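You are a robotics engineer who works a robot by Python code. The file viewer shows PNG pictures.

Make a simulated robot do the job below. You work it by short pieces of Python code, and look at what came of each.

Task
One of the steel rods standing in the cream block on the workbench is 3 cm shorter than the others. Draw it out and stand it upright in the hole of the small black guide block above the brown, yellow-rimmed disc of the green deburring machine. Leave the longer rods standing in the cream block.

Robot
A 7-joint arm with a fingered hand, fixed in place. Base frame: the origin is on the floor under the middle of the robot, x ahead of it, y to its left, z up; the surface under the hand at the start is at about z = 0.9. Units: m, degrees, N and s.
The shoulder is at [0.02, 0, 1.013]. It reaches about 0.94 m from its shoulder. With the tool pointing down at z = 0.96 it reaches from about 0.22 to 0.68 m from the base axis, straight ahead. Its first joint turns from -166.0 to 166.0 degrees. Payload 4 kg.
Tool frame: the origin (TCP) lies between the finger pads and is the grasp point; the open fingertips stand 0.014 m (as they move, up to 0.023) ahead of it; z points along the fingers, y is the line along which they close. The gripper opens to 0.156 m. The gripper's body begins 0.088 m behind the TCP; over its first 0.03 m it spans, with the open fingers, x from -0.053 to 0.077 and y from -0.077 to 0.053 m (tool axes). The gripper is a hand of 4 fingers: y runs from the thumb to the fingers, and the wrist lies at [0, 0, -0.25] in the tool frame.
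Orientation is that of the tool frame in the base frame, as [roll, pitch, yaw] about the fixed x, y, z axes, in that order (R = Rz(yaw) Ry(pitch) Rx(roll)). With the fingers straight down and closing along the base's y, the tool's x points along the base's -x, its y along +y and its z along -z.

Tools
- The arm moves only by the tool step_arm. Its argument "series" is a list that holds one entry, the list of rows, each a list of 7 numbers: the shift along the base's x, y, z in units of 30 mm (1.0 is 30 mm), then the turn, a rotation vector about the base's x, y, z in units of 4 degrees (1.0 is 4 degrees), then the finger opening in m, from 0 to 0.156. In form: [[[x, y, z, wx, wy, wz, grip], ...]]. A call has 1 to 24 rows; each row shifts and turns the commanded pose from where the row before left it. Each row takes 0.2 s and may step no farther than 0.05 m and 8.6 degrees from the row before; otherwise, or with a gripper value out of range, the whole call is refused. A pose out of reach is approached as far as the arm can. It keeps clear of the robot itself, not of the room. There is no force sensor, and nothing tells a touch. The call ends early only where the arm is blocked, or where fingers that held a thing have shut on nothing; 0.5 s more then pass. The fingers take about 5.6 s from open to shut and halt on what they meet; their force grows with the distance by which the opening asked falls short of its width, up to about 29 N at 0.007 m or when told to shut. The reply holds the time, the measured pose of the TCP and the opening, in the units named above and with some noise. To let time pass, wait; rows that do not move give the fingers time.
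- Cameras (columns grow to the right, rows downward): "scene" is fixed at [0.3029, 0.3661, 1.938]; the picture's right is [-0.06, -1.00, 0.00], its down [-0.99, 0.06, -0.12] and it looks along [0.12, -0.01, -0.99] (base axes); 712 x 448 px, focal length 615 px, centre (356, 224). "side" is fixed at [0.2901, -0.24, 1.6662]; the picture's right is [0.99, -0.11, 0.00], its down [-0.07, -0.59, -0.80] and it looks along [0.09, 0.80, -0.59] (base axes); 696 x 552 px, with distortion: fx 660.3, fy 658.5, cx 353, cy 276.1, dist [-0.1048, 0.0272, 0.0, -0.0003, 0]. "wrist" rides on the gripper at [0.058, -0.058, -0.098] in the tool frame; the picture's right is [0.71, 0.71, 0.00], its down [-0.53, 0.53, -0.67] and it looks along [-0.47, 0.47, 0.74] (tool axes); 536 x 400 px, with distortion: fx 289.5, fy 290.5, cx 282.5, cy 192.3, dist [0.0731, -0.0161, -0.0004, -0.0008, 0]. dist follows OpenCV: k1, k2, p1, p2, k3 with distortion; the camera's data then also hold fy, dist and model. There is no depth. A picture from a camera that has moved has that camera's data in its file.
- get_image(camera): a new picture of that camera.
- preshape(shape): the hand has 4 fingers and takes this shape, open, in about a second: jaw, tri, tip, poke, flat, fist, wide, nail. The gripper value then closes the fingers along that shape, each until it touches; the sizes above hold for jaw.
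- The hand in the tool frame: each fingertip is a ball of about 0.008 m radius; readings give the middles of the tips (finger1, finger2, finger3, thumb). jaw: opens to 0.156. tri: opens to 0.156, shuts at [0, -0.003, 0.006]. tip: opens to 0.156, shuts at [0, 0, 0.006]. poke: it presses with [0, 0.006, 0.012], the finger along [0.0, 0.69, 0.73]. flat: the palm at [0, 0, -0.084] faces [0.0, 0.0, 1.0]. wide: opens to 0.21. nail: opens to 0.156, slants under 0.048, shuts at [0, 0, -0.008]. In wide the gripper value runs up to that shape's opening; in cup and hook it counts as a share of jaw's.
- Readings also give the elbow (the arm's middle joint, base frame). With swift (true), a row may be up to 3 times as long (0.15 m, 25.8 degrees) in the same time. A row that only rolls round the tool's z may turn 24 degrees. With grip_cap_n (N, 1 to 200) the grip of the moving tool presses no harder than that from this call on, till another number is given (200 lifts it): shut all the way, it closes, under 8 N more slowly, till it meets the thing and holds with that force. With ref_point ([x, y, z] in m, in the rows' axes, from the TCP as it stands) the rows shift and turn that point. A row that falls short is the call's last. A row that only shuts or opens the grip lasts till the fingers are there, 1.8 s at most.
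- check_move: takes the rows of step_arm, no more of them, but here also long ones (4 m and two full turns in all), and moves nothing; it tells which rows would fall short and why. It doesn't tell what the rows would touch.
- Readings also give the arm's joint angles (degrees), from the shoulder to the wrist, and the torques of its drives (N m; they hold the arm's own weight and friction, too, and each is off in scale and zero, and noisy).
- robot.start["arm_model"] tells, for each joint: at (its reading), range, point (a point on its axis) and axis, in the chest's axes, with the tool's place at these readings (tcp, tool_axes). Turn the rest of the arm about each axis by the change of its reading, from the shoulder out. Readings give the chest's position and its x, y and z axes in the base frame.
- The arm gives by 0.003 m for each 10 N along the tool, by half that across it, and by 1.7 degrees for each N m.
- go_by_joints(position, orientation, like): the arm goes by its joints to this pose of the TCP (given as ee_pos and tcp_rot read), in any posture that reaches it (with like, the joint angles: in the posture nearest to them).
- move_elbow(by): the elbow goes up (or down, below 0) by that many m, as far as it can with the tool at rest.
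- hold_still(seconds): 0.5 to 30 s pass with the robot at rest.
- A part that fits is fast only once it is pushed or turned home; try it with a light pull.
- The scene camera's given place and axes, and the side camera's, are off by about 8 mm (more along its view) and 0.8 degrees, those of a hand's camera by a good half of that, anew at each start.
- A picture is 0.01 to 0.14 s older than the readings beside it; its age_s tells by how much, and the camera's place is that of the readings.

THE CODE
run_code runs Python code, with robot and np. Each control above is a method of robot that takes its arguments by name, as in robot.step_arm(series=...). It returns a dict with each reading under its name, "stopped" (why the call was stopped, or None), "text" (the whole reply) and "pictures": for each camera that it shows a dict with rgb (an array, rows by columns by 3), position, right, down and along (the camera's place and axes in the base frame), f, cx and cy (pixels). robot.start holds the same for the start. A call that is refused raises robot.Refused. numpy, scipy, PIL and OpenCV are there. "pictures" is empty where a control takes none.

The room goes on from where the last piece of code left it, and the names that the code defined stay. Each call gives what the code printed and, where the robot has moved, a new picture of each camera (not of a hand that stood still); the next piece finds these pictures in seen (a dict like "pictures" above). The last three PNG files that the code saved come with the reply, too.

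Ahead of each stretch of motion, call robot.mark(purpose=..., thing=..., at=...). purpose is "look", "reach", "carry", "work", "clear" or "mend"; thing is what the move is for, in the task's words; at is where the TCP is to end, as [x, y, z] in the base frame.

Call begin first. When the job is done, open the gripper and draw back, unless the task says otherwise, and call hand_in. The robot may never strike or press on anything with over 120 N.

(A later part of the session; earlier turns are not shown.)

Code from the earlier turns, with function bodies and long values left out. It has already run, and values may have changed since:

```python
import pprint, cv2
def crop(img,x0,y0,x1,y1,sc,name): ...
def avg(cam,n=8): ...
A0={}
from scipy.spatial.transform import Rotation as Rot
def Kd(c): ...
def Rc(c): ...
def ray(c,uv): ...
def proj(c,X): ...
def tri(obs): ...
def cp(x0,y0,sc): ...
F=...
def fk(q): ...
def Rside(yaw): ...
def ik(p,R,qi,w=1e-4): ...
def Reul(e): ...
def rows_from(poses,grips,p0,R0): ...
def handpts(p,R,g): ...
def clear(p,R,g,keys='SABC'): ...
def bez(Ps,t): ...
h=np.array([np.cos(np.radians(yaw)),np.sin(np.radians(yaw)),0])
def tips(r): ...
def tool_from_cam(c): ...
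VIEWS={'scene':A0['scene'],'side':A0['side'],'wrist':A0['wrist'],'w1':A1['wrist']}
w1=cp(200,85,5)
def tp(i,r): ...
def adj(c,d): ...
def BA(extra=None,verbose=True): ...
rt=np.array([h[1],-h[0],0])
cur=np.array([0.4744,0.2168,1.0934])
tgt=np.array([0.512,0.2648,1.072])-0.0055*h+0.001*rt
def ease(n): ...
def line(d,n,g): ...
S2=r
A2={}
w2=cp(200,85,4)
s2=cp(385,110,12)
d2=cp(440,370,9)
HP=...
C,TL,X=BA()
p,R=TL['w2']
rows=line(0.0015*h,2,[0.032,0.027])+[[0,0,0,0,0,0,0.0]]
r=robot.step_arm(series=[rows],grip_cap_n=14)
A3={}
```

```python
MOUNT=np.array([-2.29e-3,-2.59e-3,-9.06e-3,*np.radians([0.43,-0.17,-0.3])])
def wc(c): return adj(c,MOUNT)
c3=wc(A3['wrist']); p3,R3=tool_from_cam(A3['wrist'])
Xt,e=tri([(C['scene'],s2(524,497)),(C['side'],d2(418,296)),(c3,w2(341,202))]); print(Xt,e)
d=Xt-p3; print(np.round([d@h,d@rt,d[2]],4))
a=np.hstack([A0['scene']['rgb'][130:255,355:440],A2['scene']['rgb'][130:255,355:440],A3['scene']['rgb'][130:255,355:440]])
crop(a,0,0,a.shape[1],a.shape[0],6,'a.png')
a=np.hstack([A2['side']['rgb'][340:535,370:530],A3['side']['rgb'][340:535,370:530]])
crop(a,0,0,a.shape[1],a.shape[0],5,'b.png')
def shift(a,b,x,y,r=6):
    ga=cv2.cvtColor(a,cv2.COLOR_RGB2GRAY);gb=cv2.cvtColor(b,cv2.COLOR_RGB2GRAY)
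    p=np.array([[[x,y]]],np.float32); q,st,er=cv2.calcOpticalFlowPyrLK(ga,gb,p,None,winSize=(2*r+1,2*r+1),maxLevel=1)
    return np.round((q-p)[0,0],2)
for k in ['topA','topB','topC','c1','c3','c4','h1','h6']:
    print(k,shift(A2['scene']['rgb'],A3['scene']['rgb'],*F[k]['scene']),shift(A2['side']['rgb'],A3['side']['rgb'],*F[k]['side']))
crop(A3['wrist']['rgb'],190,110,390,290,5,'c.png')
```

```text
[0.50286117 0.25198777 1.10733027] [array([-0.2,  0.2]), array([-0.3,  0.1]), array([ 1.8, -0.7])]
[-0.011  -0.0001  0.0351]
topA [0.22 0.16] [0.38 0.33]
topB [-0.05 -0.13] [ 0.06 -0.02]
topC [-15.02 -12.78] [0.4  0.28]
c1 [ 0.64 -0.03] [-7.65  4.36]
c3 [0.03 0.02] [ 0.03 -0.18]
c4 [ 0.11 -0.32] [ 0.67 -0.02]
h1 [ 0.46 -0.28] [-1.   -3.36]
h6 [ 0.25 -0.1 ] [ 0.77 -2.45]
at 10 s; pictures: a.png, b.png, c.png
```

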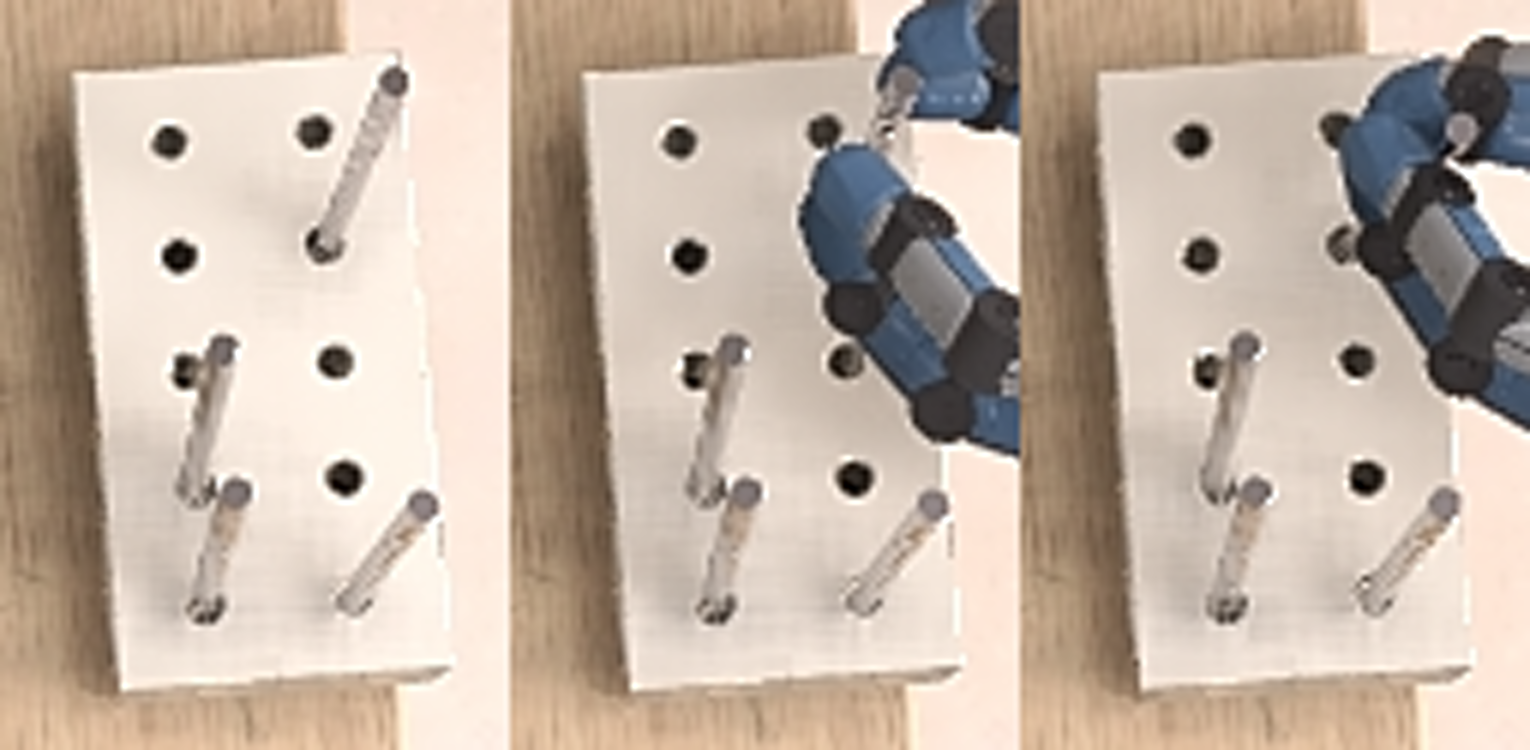

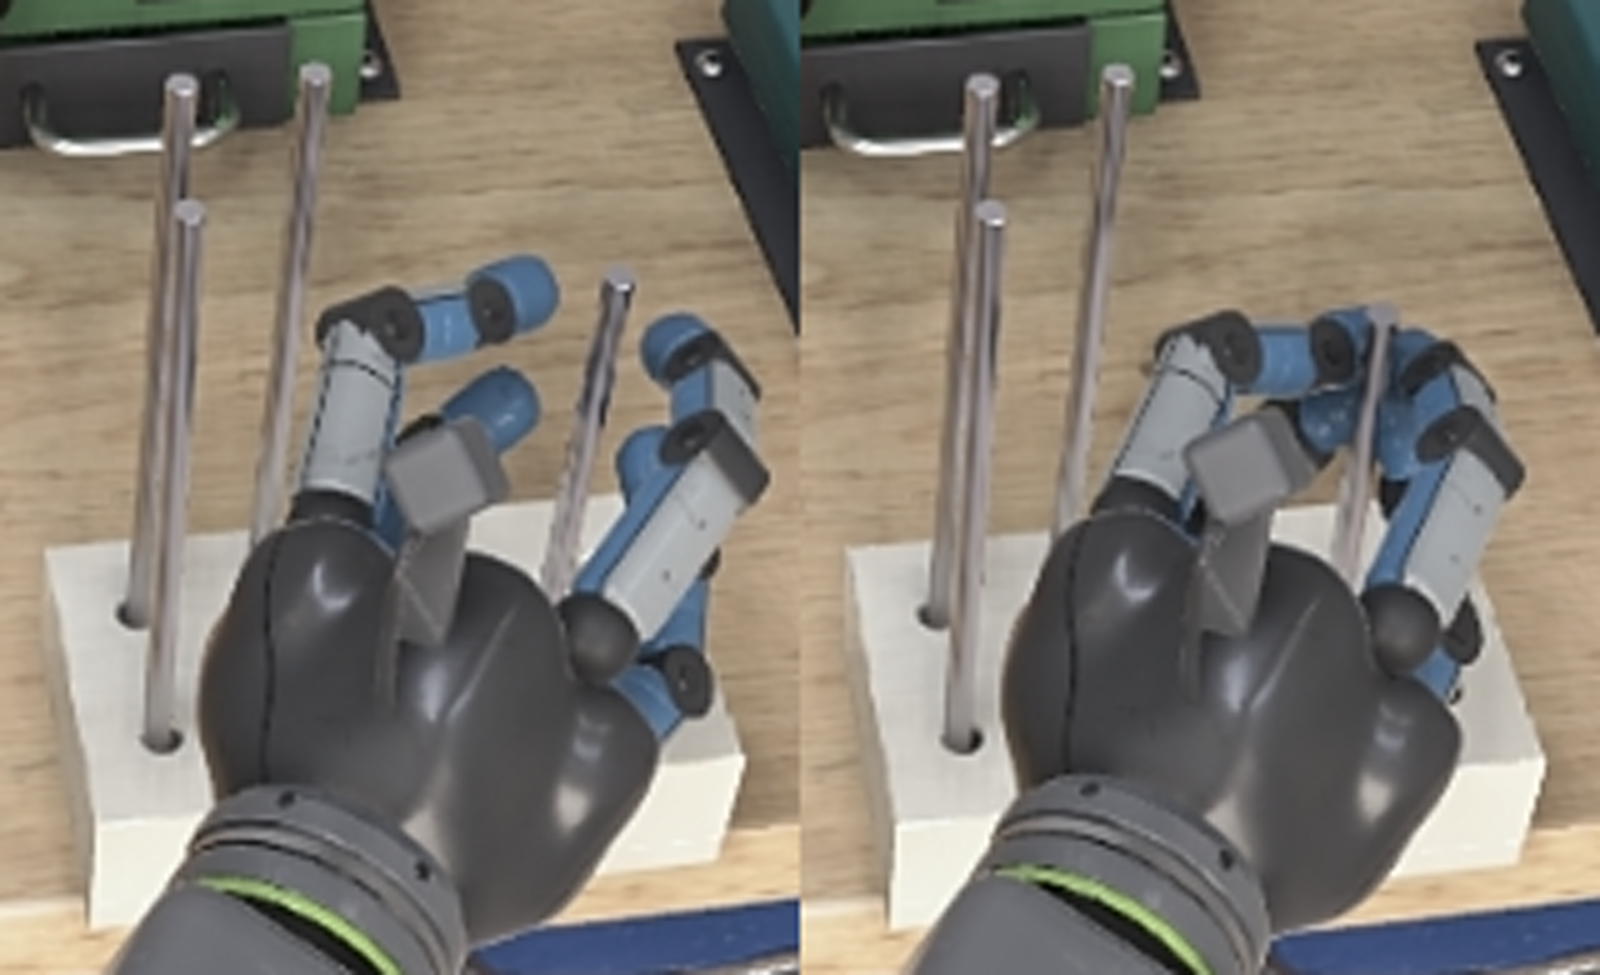

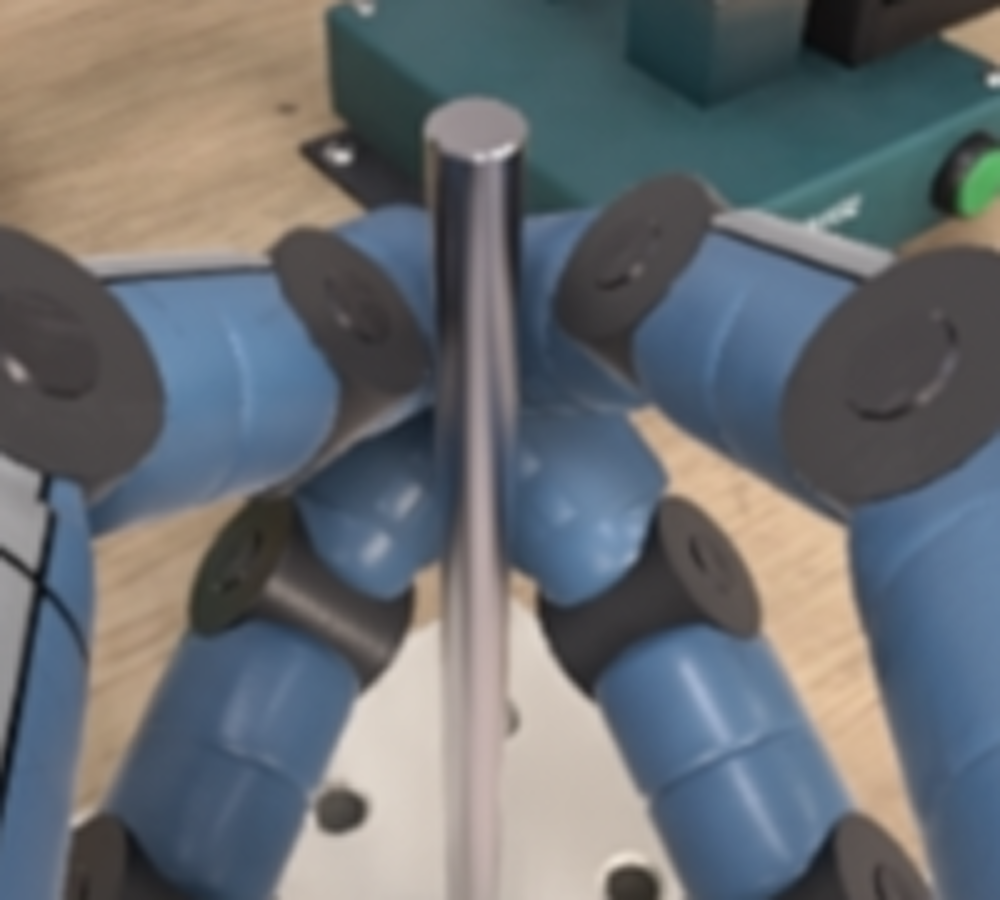

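```python
def linerot(d,rv,n,g):
    e=np.diff(np.r_[0,ease(n)]); gs=np.broadcast_to(g,n)
    return [[*map(float,np.array(d)*k/0.03),*map(float,np.array(rv)*k/4),float(gg)] for k,gg in zip(e,gs)]
def Z(g,n=1): return [[0,0,0,0,0,0,g] for _ in range(n)]
d=-0.0115*h
robot.mark(purpose="mend",thing="short steel rod",at=[float(x) for x in np.array([0.5096,0.2613,1.073])+d])
rows=Z(0.034)+linerot(d,4.0*rt,4,0.034)+Z(0.034,2)
r=robot.step_arm(series=[rows]); print(r['text']); S4=r
def snap():
    A={}
    for c in ['scene','side','wrist']: A[c],_=avg(c)
    return A
A4=snap()
print(tool_from_cam(A4['wrist'])[0],fk(r['joint angles'])[0])
crop(A4['wrist']['rgb'],200,85,380,345,4,'a.png')
crop(A4['scene']['rgb'],385,110,465,190,12,'b.png')
crop(A4['side']['rgb'],440,370,540,470,9,'c.png')
```

```text
time: 11.7
ee_pos: [0.5033, 0.2521, 1.072]
tcp_rot: [-84.6, -45.0, -38.8]
grip_width: 0.0337
shape: jaw
fingertips: [[0.0249, 0.0006, 0.0075], [0.0002, 0.0256, 0.0061], [-0.0252, -0.0002, 0.0067], [0.0, -0.0254, 0.0062]]
joint angles: [63.8, 93.0, 98.5, 132.8, 20.6, -14.6, 26.4]
joint torques: [0.22, -10.9, 8.25, 0.4, -0.17, 0.47, 0.12]
elbow: [0.1972, -0.2761, 1.0014]
joints allow a turn about the tool's z of: [190.0, -330.0]
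chest position: [-0.0009, 0.0003, 1.0142]
chest axes: [[1.0, 0.0, 0.0], [0.0, 1.0, 0.0], [0.0, 0.0, 1.0]]
[0.5030266  0.25183768 1.07333277] [0.5034175  0.25191068 1.0730647 ]
at 12 s; pictures: scene, wrist, side, a.png, b.png, c.png
```

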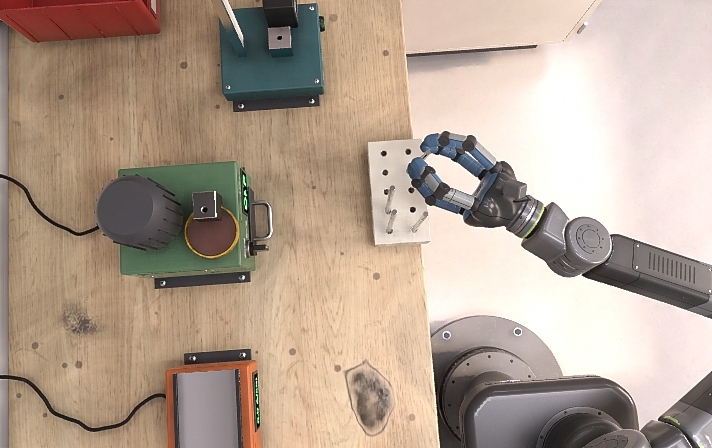

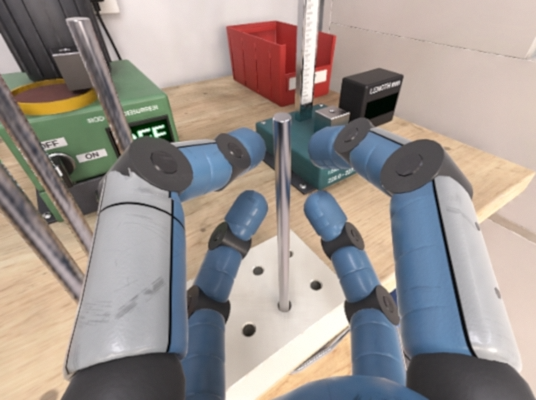

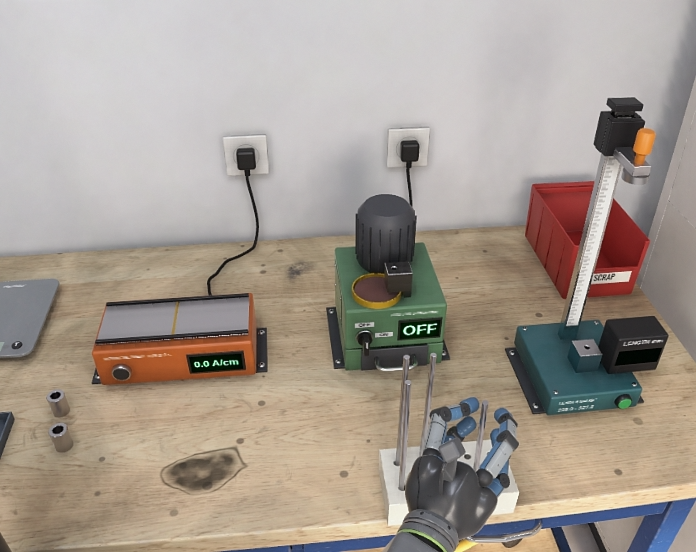

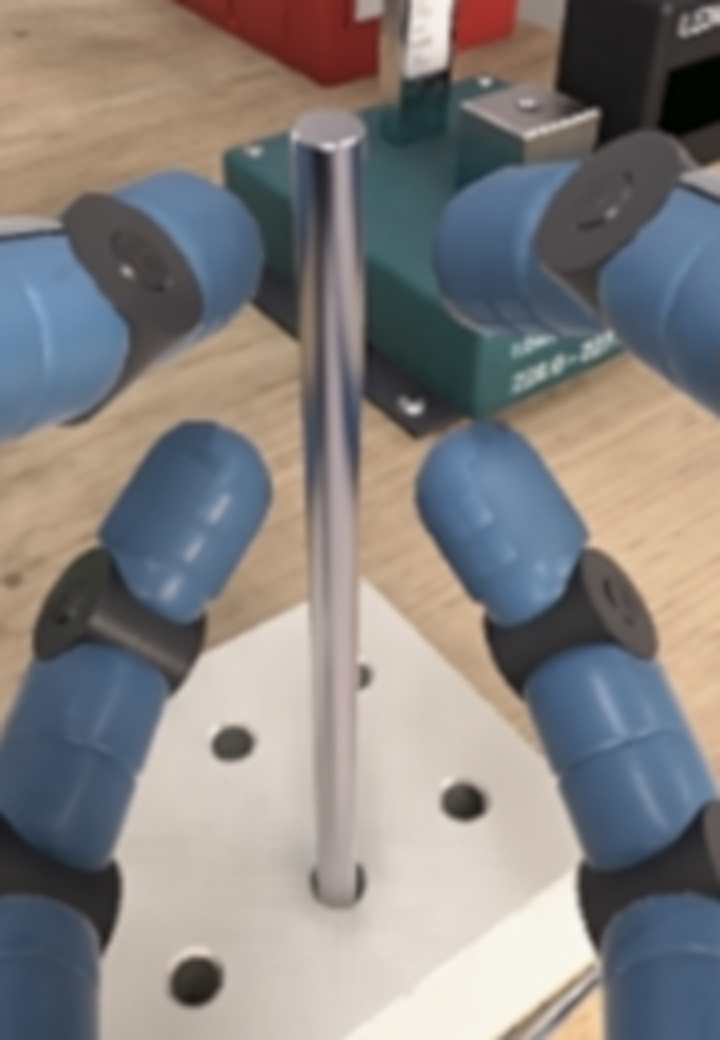

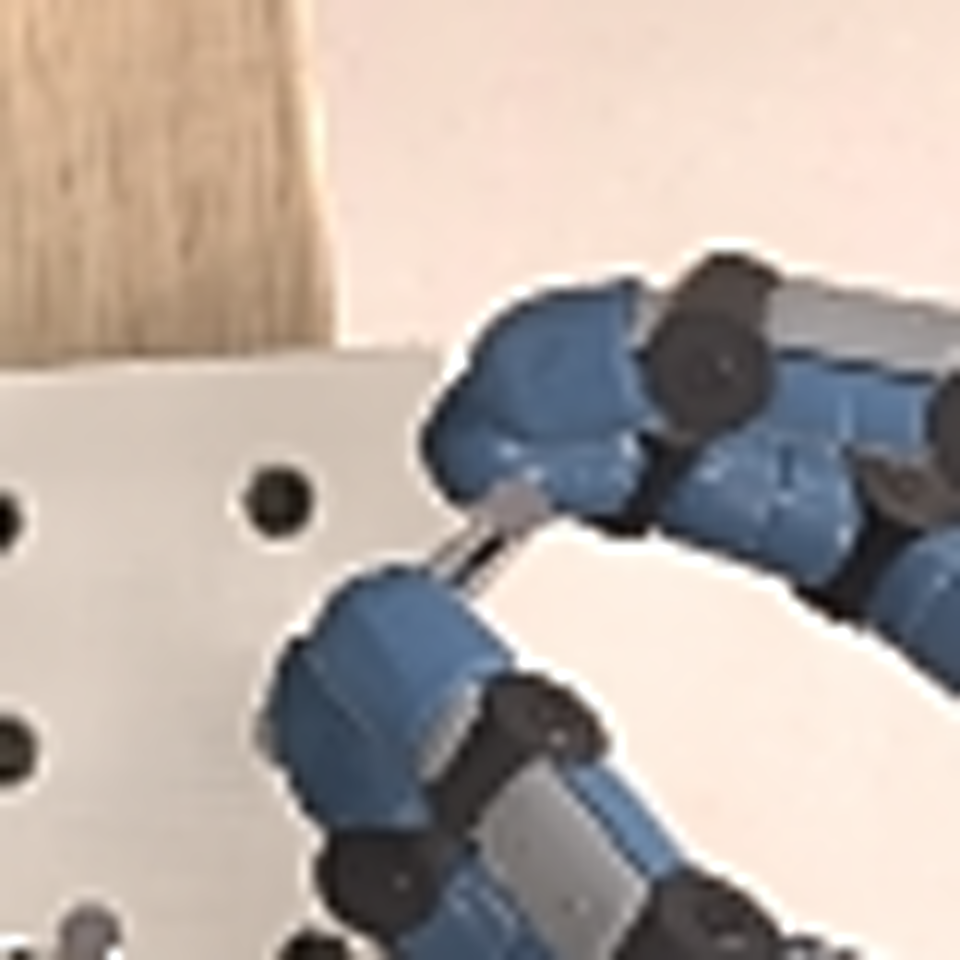

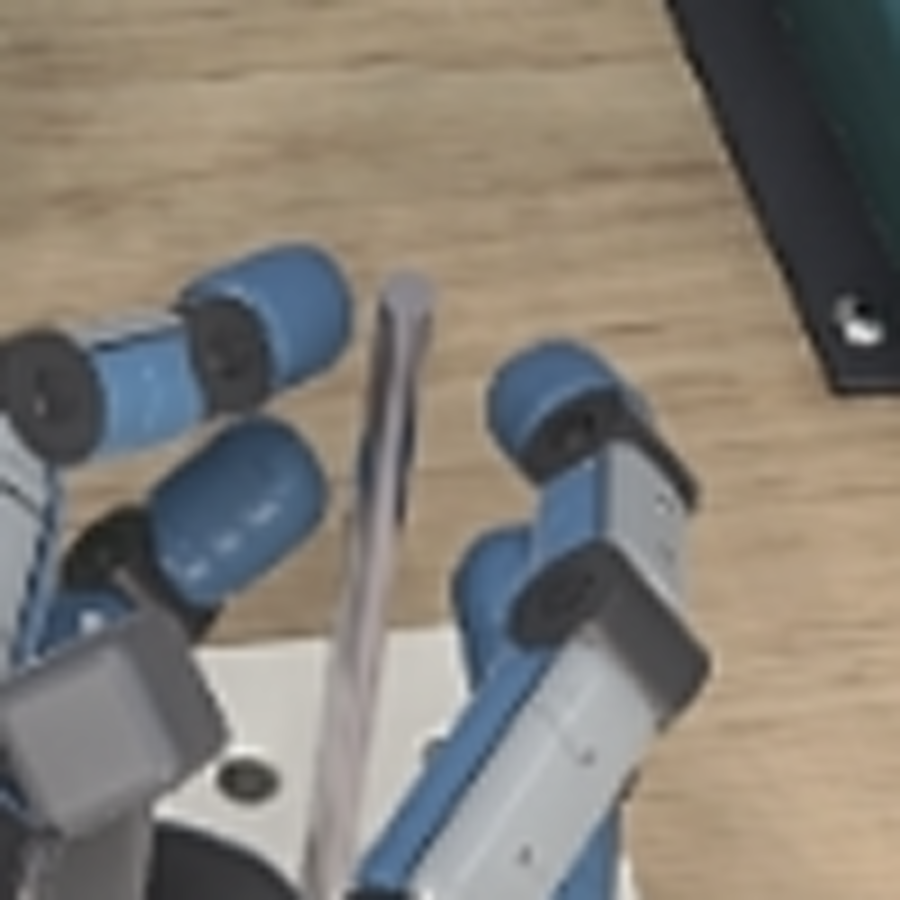

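```python
c4=wc(A4['wrist']); p4,R4=tool_from_cam(A4['wrist'])
Xt,e=tri([(C['scene'],s2(514,513)),(C['side'],d2(407,292)),(c4,w2(329,130))]); print(Xt,e)
def onplane(c,uv,z):
    o,v=ray(c,uv); return o+v*(z-o[2])/v[2]
Xh=onplane(c4,w2(337,882),0.9464); print(Xh)
B=np.array([[0,0,1],[2**-.5,2**-.5,0],[2**-.5,-2**-.5,0]])
a=B@R4.T@(Xt-p4); b=B@R4.T@(Xh-0.0015*h-p4); print('fwd,right,up',a,b, 'at tcp',a+(b-a)*a[2]/(a[2]-b[2]))
# visual tips triangulated
for n,o in dict(f1=[(c4,w2(518,248)),(C['scene'],s2(542,372)),(C['side'],d2(549,402))],th=[(c4,w2(178,253)),(C['scene'],s2(388,640)),(C['side'],d2(292,306))],
   f2=[(c4,w2(480,487)),(C['scene'],s2(490,445)),(C['side'],d2(513,588))],f3=[(c4,w2(207,486)),(C['scene'],s2(337,705)),(C['side'],d2(265,480))]).items():
    Y,e=tri(o); print(n,np.round(B@R4.T@(Y-p4),4),e)
```

```text
[0.50157518 0.25289738 1.10791625] [array([ 0.1, -0.2]), array([-0.3, -0.3]), array([0.2, 0.8])]
[0.51099539 0.2644383  0.9464    ]
fwd,right,up [ 0.00226485 -0.00179364  0.03450942] [ 0.00519238 -0.00069232 -0.12753171] at tcp [ 0.00288832 -0.0015591   0.        ]
f1 [0.0069 0.0186 0.0179] [array([-1.5,  0. ]), array([0.2, 0. ]), array([0.5, 0.1])]
th [ 0.0067 -0.018   0.0177] [array([ 1.7, -0.3]), array([-0.1, -0.2]), array([-0.8, -0. ])]
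f2 [ 0.0065  0.0182 -0.0199] [array([-0. ,  0.7]), array([0. , 0.2]), array([ 0.3, -0.4])]
f3 [ 0.0069 -0.0183 -0.0193] [array([-0. , -0.1]), array([ 0. , -0.6]), array([-0.7,  0.2])]
at 12 s; pictures: none, as the robot has not moved
```

```python
d=-0.0042*R4[:,2]-0.0016*rt
robot.mark(purpose="mend",thing="short steel rod",at=[float(x) for x in p4+d])
rows=linerot(d,1.0*rt-0.3*h,3,[0.034,0.03,0.03])+Z(0.027)+Z(0.027,1)+Z(0.0)
r=robot.step_arm(series=[rows],grip_cap_n=6); print(r['text']); S5=r
A5=snap()
print(tool_from_cam(A5['wrist'])[0],fk(r['joint angles'])[0],p4+d)
crop(A5['wrist']['rgb'],200,85,380,345,4,'a.png')
crop(A5['scene']['rgb'],385,110,465,190,12,'b.png')
crop(A5['side']['rgb'],440,370,540,470,9,'c.png')
```

```text
time: 14.5
ee_pos: [0.4999, 0.2489, 1.0722]
tcp_rot: [-82.9, -44.7, -40.0]
grip_width: 0.0121
shape: jaw
fingertips: [[0.0123, 0.002, 0.0057], [0.0013, 0.0127, 0.0051], [-0.011, -0.0012, 0.0048], [-0.0008, -0.0122, 0.0053]]
joint angles: [64.4, 95.2, 98.2, 133.7, 19.2, -14.6, 25.9]
joint torques: [0.15, -10.9, 8.26, 0.8, -0.16, 0.45, 0.18]
elbow: [0.1886, -0.2765, 0.9879]
joints allow a turn about the tool's z of: [190.0, -320.0]
chest position: [-0.0009, 0.0003, 1.0142]
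chest axes: [[1.0, 0.0, 0.0], [0.0, 1.0, 0.0], [0.0, 0.0, 1.0]]
[0.49993122 0.24783808 1.07114561] [0.49923576 0.2496329  1.07205906] [0.49931675 0.24931874 1.07306232]
at 15 s; pictures: scene, wrist, side, a.png, b.png, c.png
```

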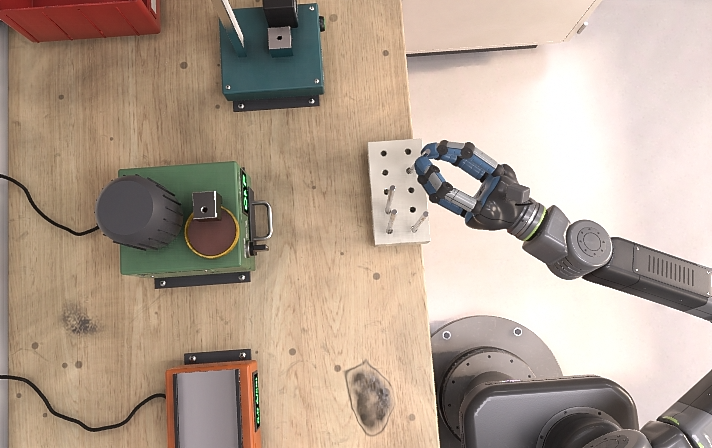

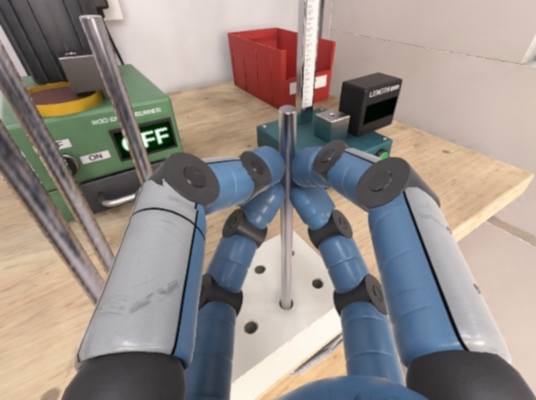

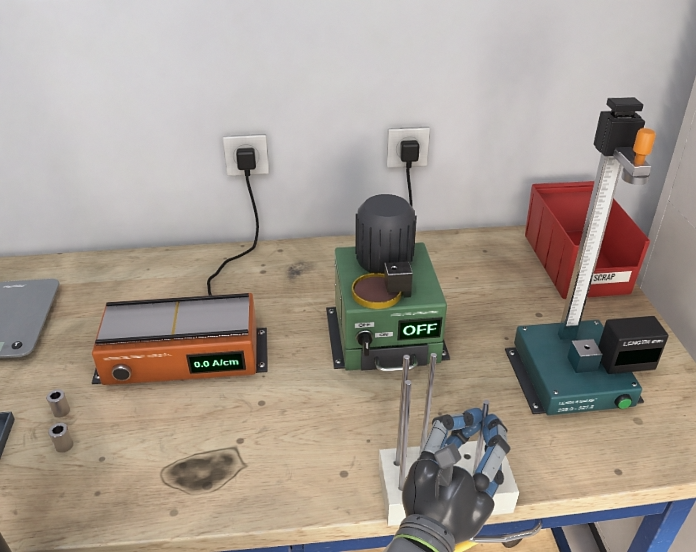

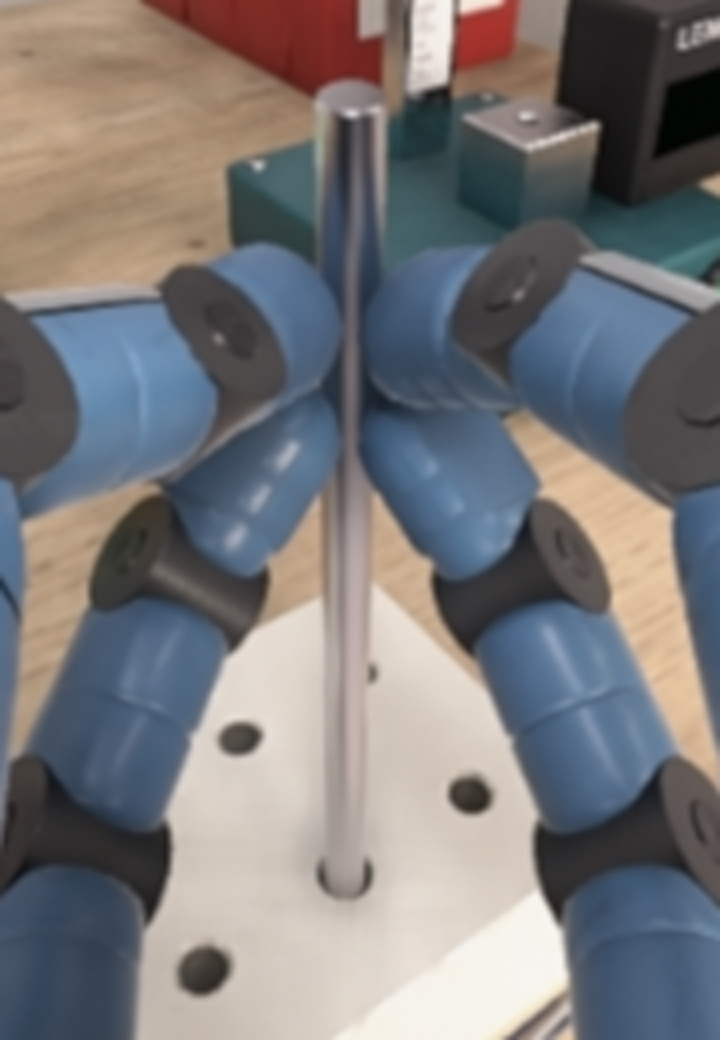

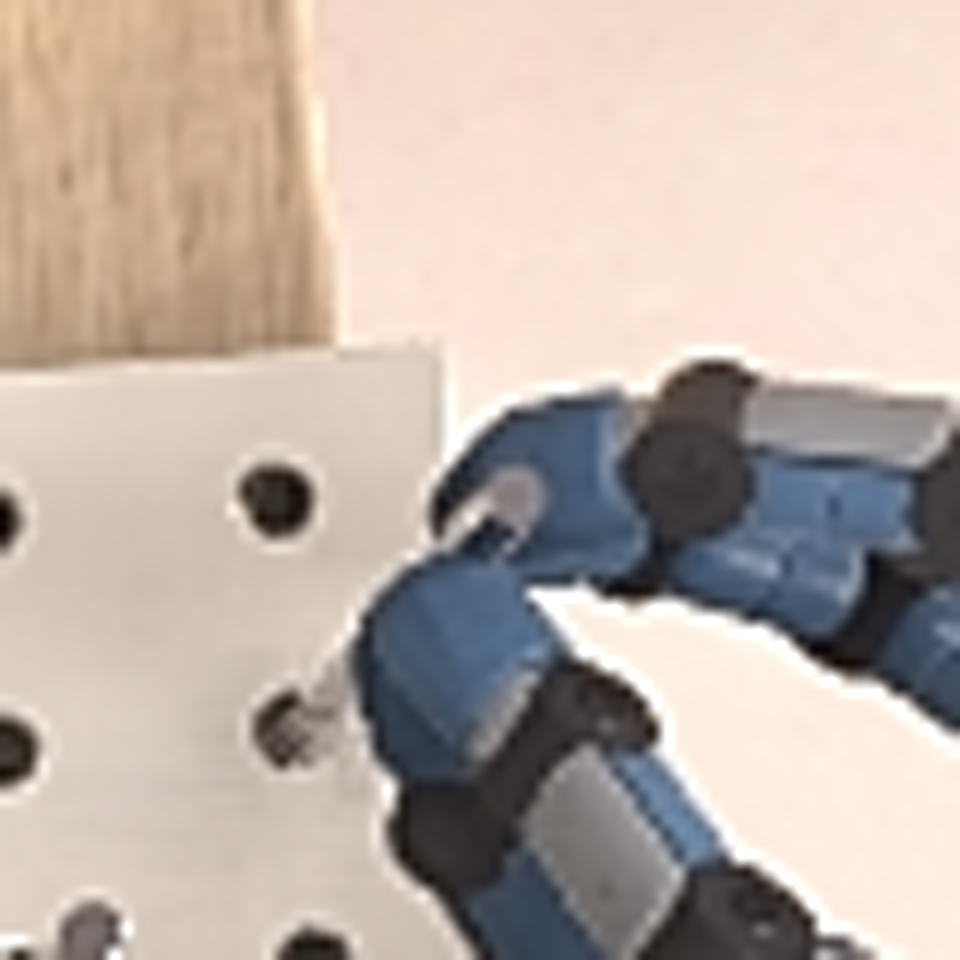

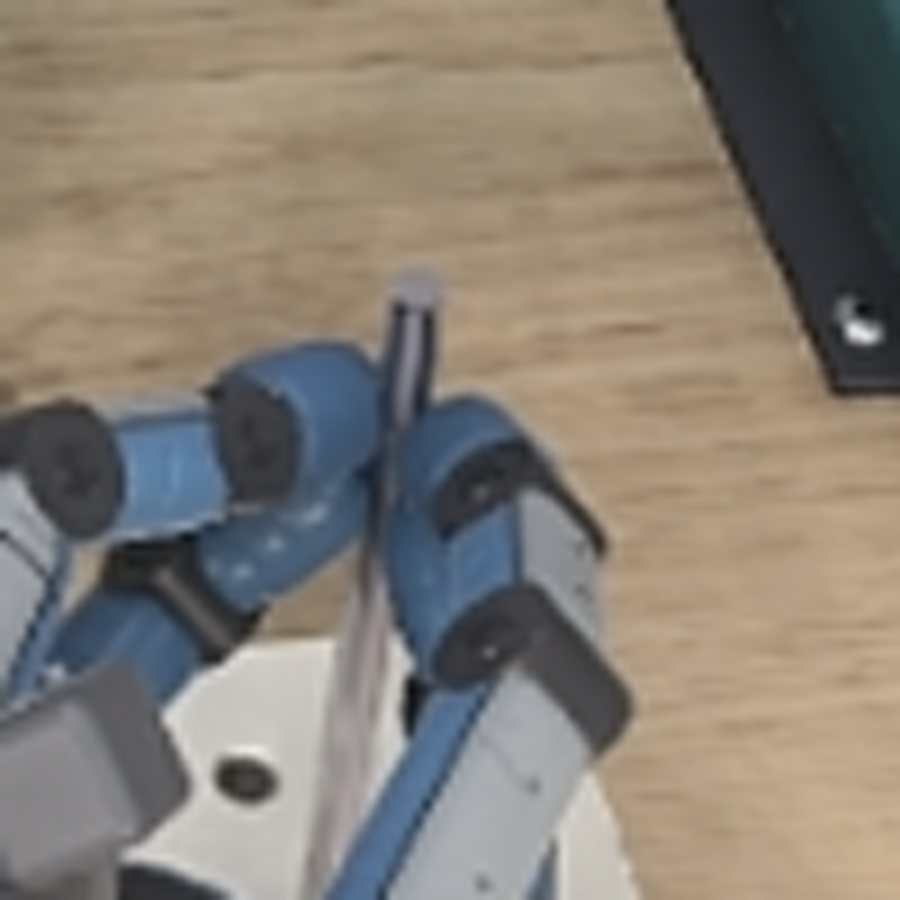

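```python
robot.mark(purpose="carry",thing="short steel rod",at=[0.5074,0.2575,1.093])
d=np.array([0.0076,0.0087,0.021])
r=robot.step_arm(series=[linerot(d,-5.0*rt+0.3*h,6,0.0)]); print(r['text']); S6=r
A6=snap()
print(tool_from_cam(A6['wrist'])[0],fk(r['joint angles'])[0])
crop(A6['wrist']['rgb'],200,85,380,345,4,'a.png')
crop(A6['scene']['rgb'],385,110,465,190,12,'b.png')
crop(A6['side']['rgb'],440,370,540,470,9,'c.png')
```

```text
time: 16.0
ee_pos: [0.506, 0.2569, 1.0937]
tcp_rot: [-89.6, -45.1, -35.1]
grip_width: 0.0003
shape: jaw
fingertips: [[0.0085, 0.0001, 0.0069], [0.0002, 0.0109, 0.0064], [-0.0092, 0.0015, 0.0076], [0.0001, -0.0094, 0.0079]]
joint angles: [63.5, 83.0, 101.3, 130.8, 27.6, -13.8, 29.5]
joint torques: [0.44, -11.23, 8.51, -1.38, -0.11, 0.5, 0.21]
elbow: [0.195, -0.2731, 1.0608]
joints allow a turn about the tool's z of: [200.0, -330.0]
chest position: [-0.0009, 0.0003, 1.0142]
chest axes: [[1.0, 0.0, 0.0], [0.0, 1.0, 0.0], [0.0, 0.0, 1.0]]
stopped in row 6: the held thing left the tool; the commanded pose is now the measured one
[0.50680505 0.25594902 1.09385715] [0.50701304 0.25715802 1.09417183]
at 17 s; pictures: scene, wrist, side, a.png, b.png, c.png
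```

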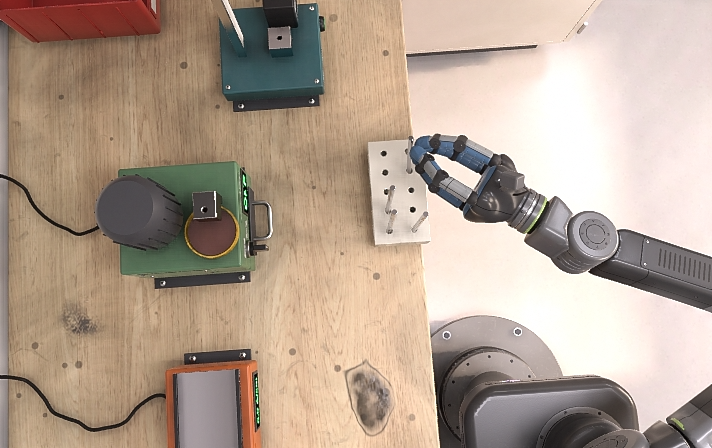

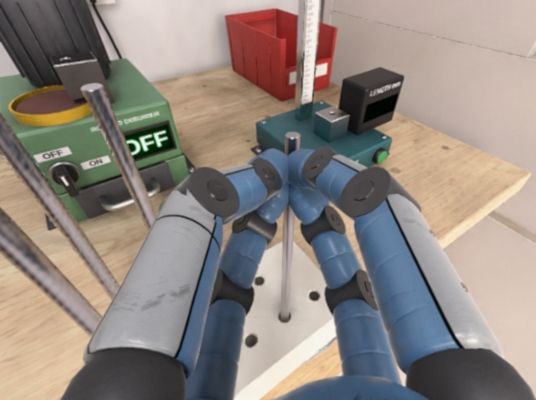

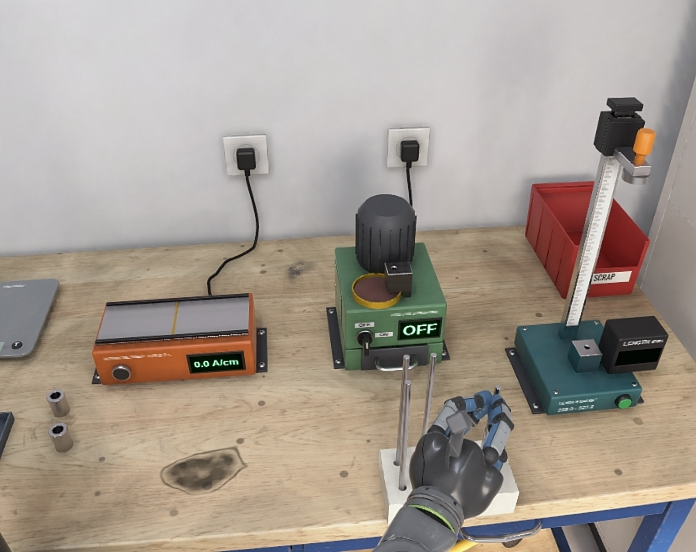

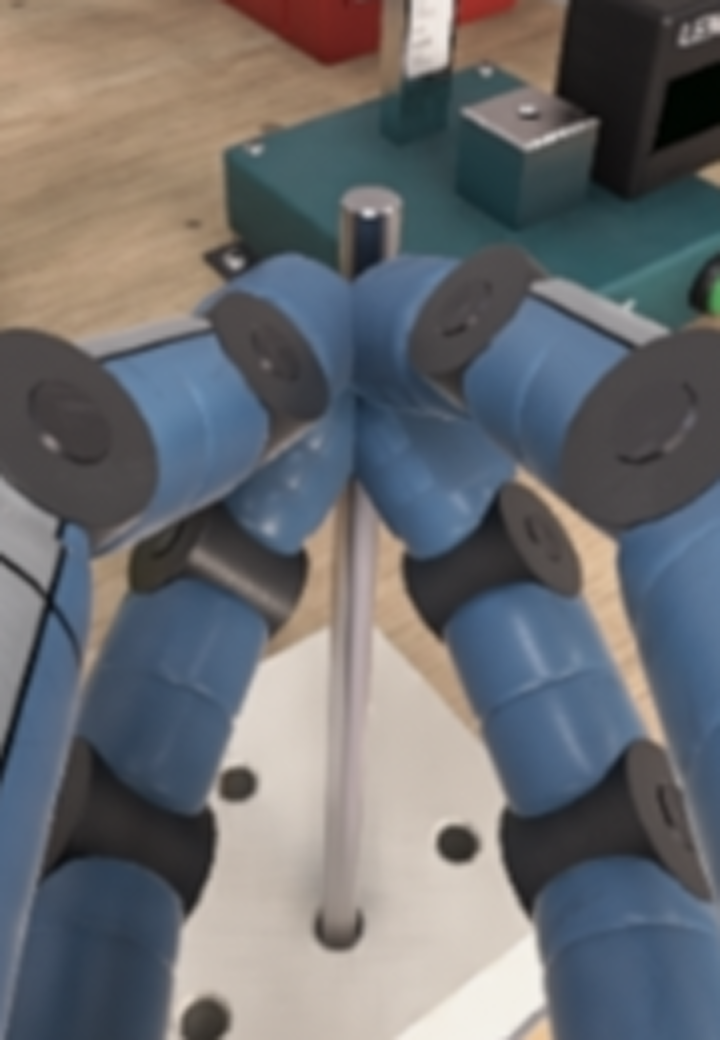

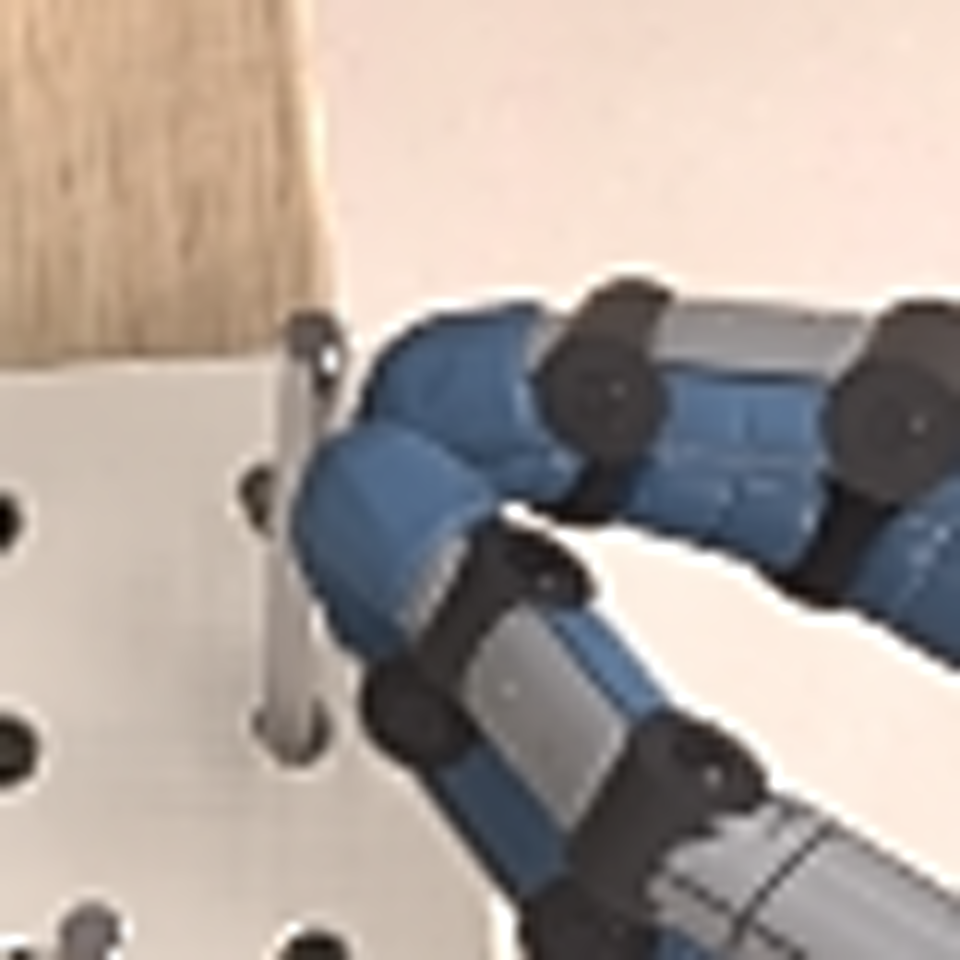

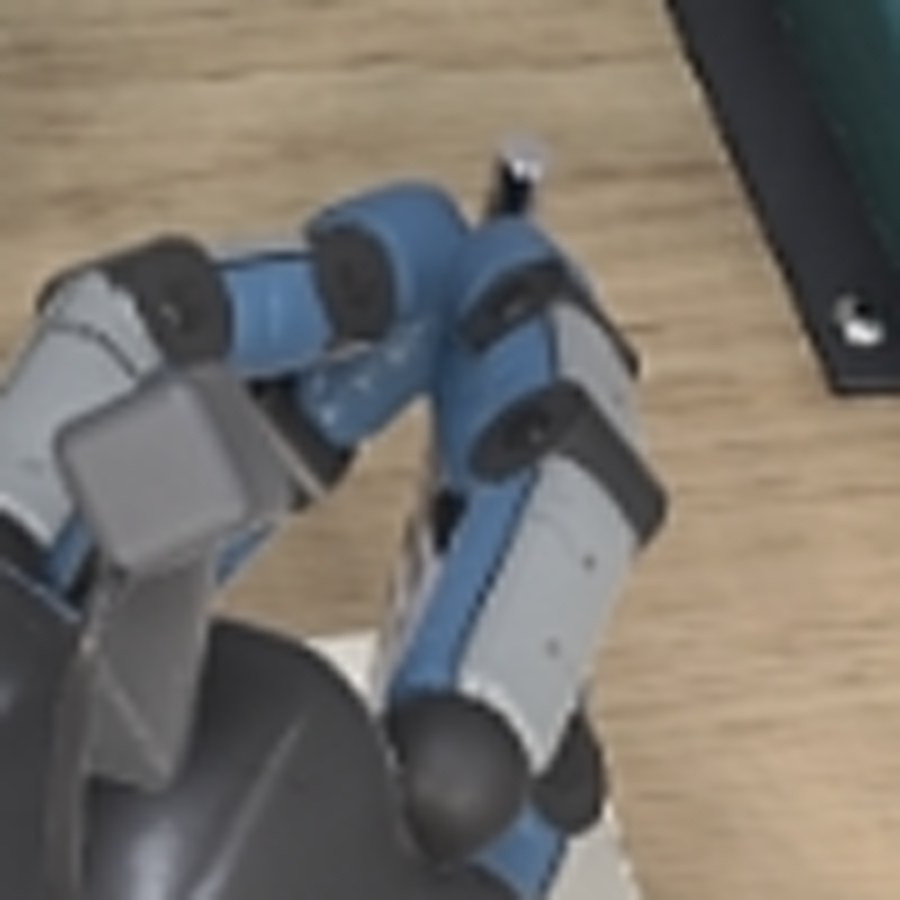

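```python
c6=wc(A6['wrist']); p6,R6=tool_from_cam(A6['wrist'])
Xt,e=tri([(C['scene'],s2(313,338)),(C['side'],d2(521,155)),(c6,w2(372,199))]); print(Xt,e)
Xh=onplane(c6,w2(339,929),0.9464); print(Xh,onplane(C['scene'],s2(292,729),0.9464))
print('fwd,right,up',B@R6.T@(Xt-p6))
a=np.hstack([A0['wrist']['rgb'][0:110,45:150],A0['wrist']['rgb'][0:110,425:530]]); crop(a,0,0,a.shape[1],a.shape[0],7,'a.png')
a=np.hstack([A0['wrist']['rgb'][230:300,150:220],A0['wrist']['rgb'][230:300,350:420]]); crop(a,0,0,a.shape[1],a.shape[0],10,'b.png')
a=np.hstack([A0['scene']['rgb'][405:448,270:320],A0['scene']['rgb'][395:438,405:455],A0['side']['rgb'][255:298,235:285]]); crop(a,0,0,a.shape[1],a.shape[0],10,'c.png')
```

```text
[0.52339071 0.27410794 1.10770834] [array([ 0.1, -0. ]), array([0.2, 0.1]), array([-0.7, -0.1])]
[0.51095622 0.26154456 0.9464    ] [0.51179106 0.26347806 0.9464    ]
fwd,right,up [0.0244009  0.00322634 0.01381568]
at 17 s; pictures: a.png, b.png, c.png
```

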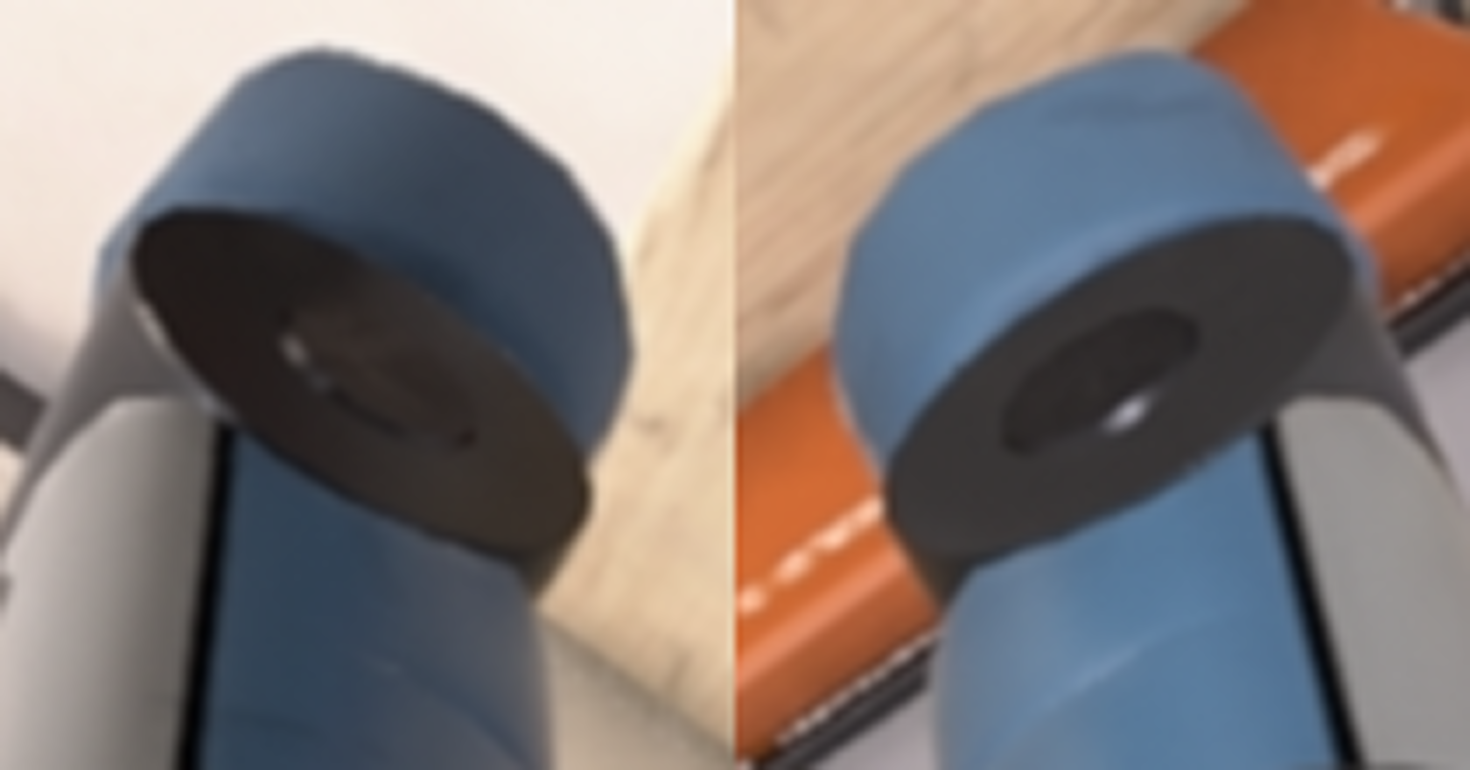

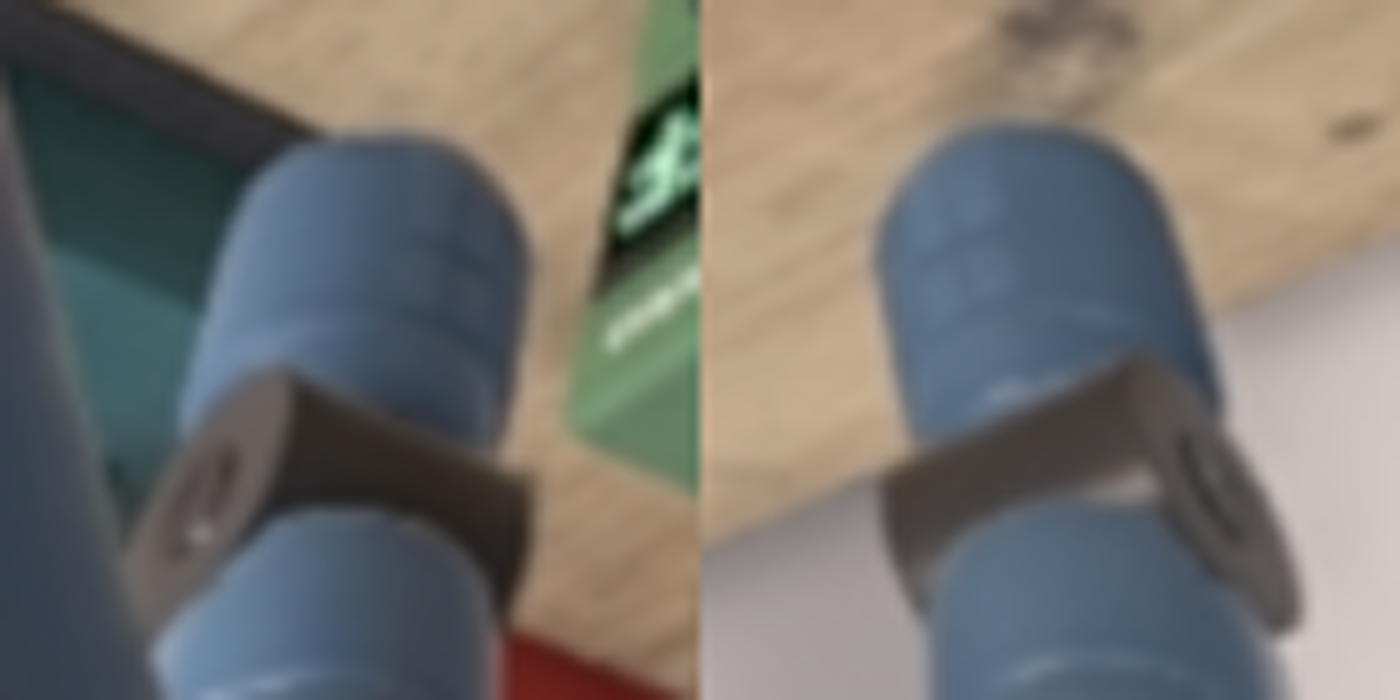

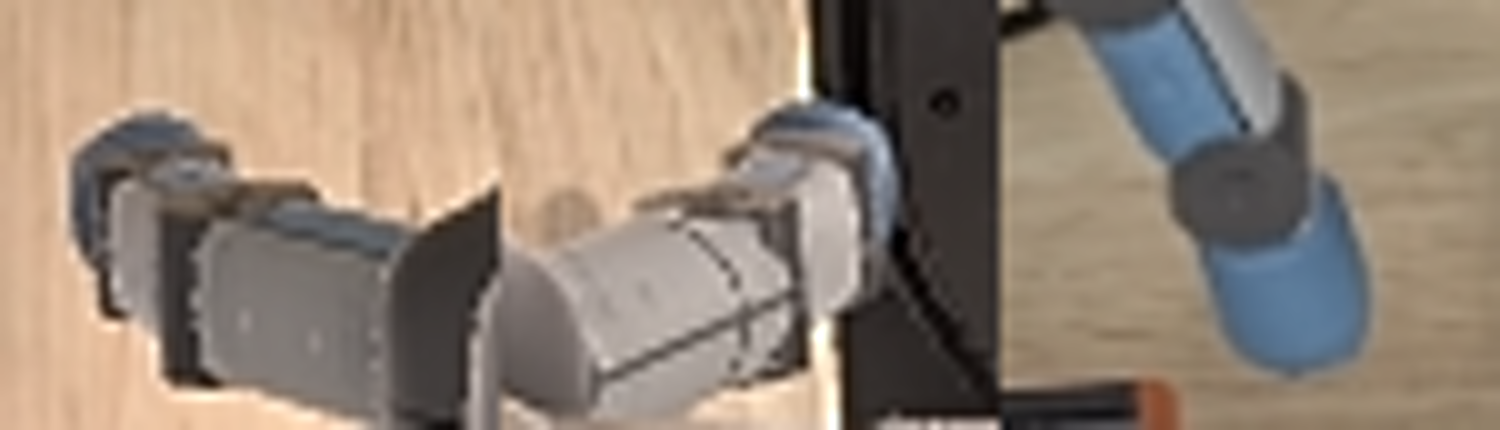

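```python
topS=Xt.copy(); holeS=np.array([0.5116,0.2632,0.9464])
ld=(topS-holeS)*[1,1,0]; ld/=np.linalg.norm(ld)
baseS=holeS+0.0014*ld
ax=(topS-baseS); ax/=np.linalg.norm(ax); print(ax,np.degrees(np.arccos(ax[2])))
def Rnail(yaw,ax):
    hh=np.array([np.cos(np.radians(yaw)),np.sin(np.radians(yaw)),0]); z=hh-ax*(hh@ax); z/=np.linalg.norm(z)
    return np.array([ax,np.cross(z,ax),z]).T
RN=Rnail(62,ax)
pc=np.mean([S6['ee_pos'],p6,fk(S6['joint angles'])[0]],0); Rcur=Reul(S6['tcp_rot'])
gp=topS-0.022*ax
pb=gp-0.035*RN[:,2]+0.022*RN[:,1]
RODS={k:(X['h'+k],X['top'+k]) for k in 'ABC'}; RODS['S']=(baseS,topS)
def clr(p,R):
    pts=[]
    for d,ch in [((0,1),[(0.04,-0.08),(0.074,-0.04),(0.085,-0.01),(0.086,0.006)]),((0,-1),[(0.04,-0.08),(0.074,-0.04),(0.085,-0.01),(0.086,0.006),(0.04,0.015),(0.01,0.01)]),((1,0),[(0.04,-0.08),(0.115,-0.012)]),((-1,0),[(0.04,-0.08),(0.115,-0.012)])]:
        for a,b in zip(ch[:-1],ch[1:]):
            for t in np.linspace(0,1,8):
                r_,z=np.array(a)*(1-t)+np.array(b)*t; pts.append([d[0]*r_,d[1]*r_,z])
    W=np.array(pts)@R.T+p
    return {k:round(float(np.linalg.norm(W[:,None]-(a+(b-a)*np.linspace(0,1,60)[:,None])[None],axis=2).min()-0.0145),3) for k,(a,b) in RODS.items()},W[:,2].min()-0.01
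print(pc,pb,clr(pb,RN))
rvv=np.degrees(Rot.from_matrix(RN@Rcur.T).as_rotvec()); print(rvv)
rows=linerot(pb-pc,rvv,9,0.02)
print(robot.check_move(series=[rows])['text'])
```

```text
[0.06644944 0.06147436 0.99589426] 5.193762786285815
[0.50660603 0.25666901 1.09390966] [0.52505264 0.23159966 1.0881307 ] ({'A': 0.015, 'B': 0.03, 'C': 0.017, 'S': 0.008}, np.float64(0.9646280959079594))
[-26.68343613 -34.32688491   8.3671097 ]
every row is in reach
fingertips at the last pose, as now bent (base frame): [[0.53, 0.238, 1.096], [0.538, 0.234, 1.087], [0.53, 0.238, 1.079], [0.522, 0.243, 1.088]]
at 17 s; pictures: scene, wrist, side
```

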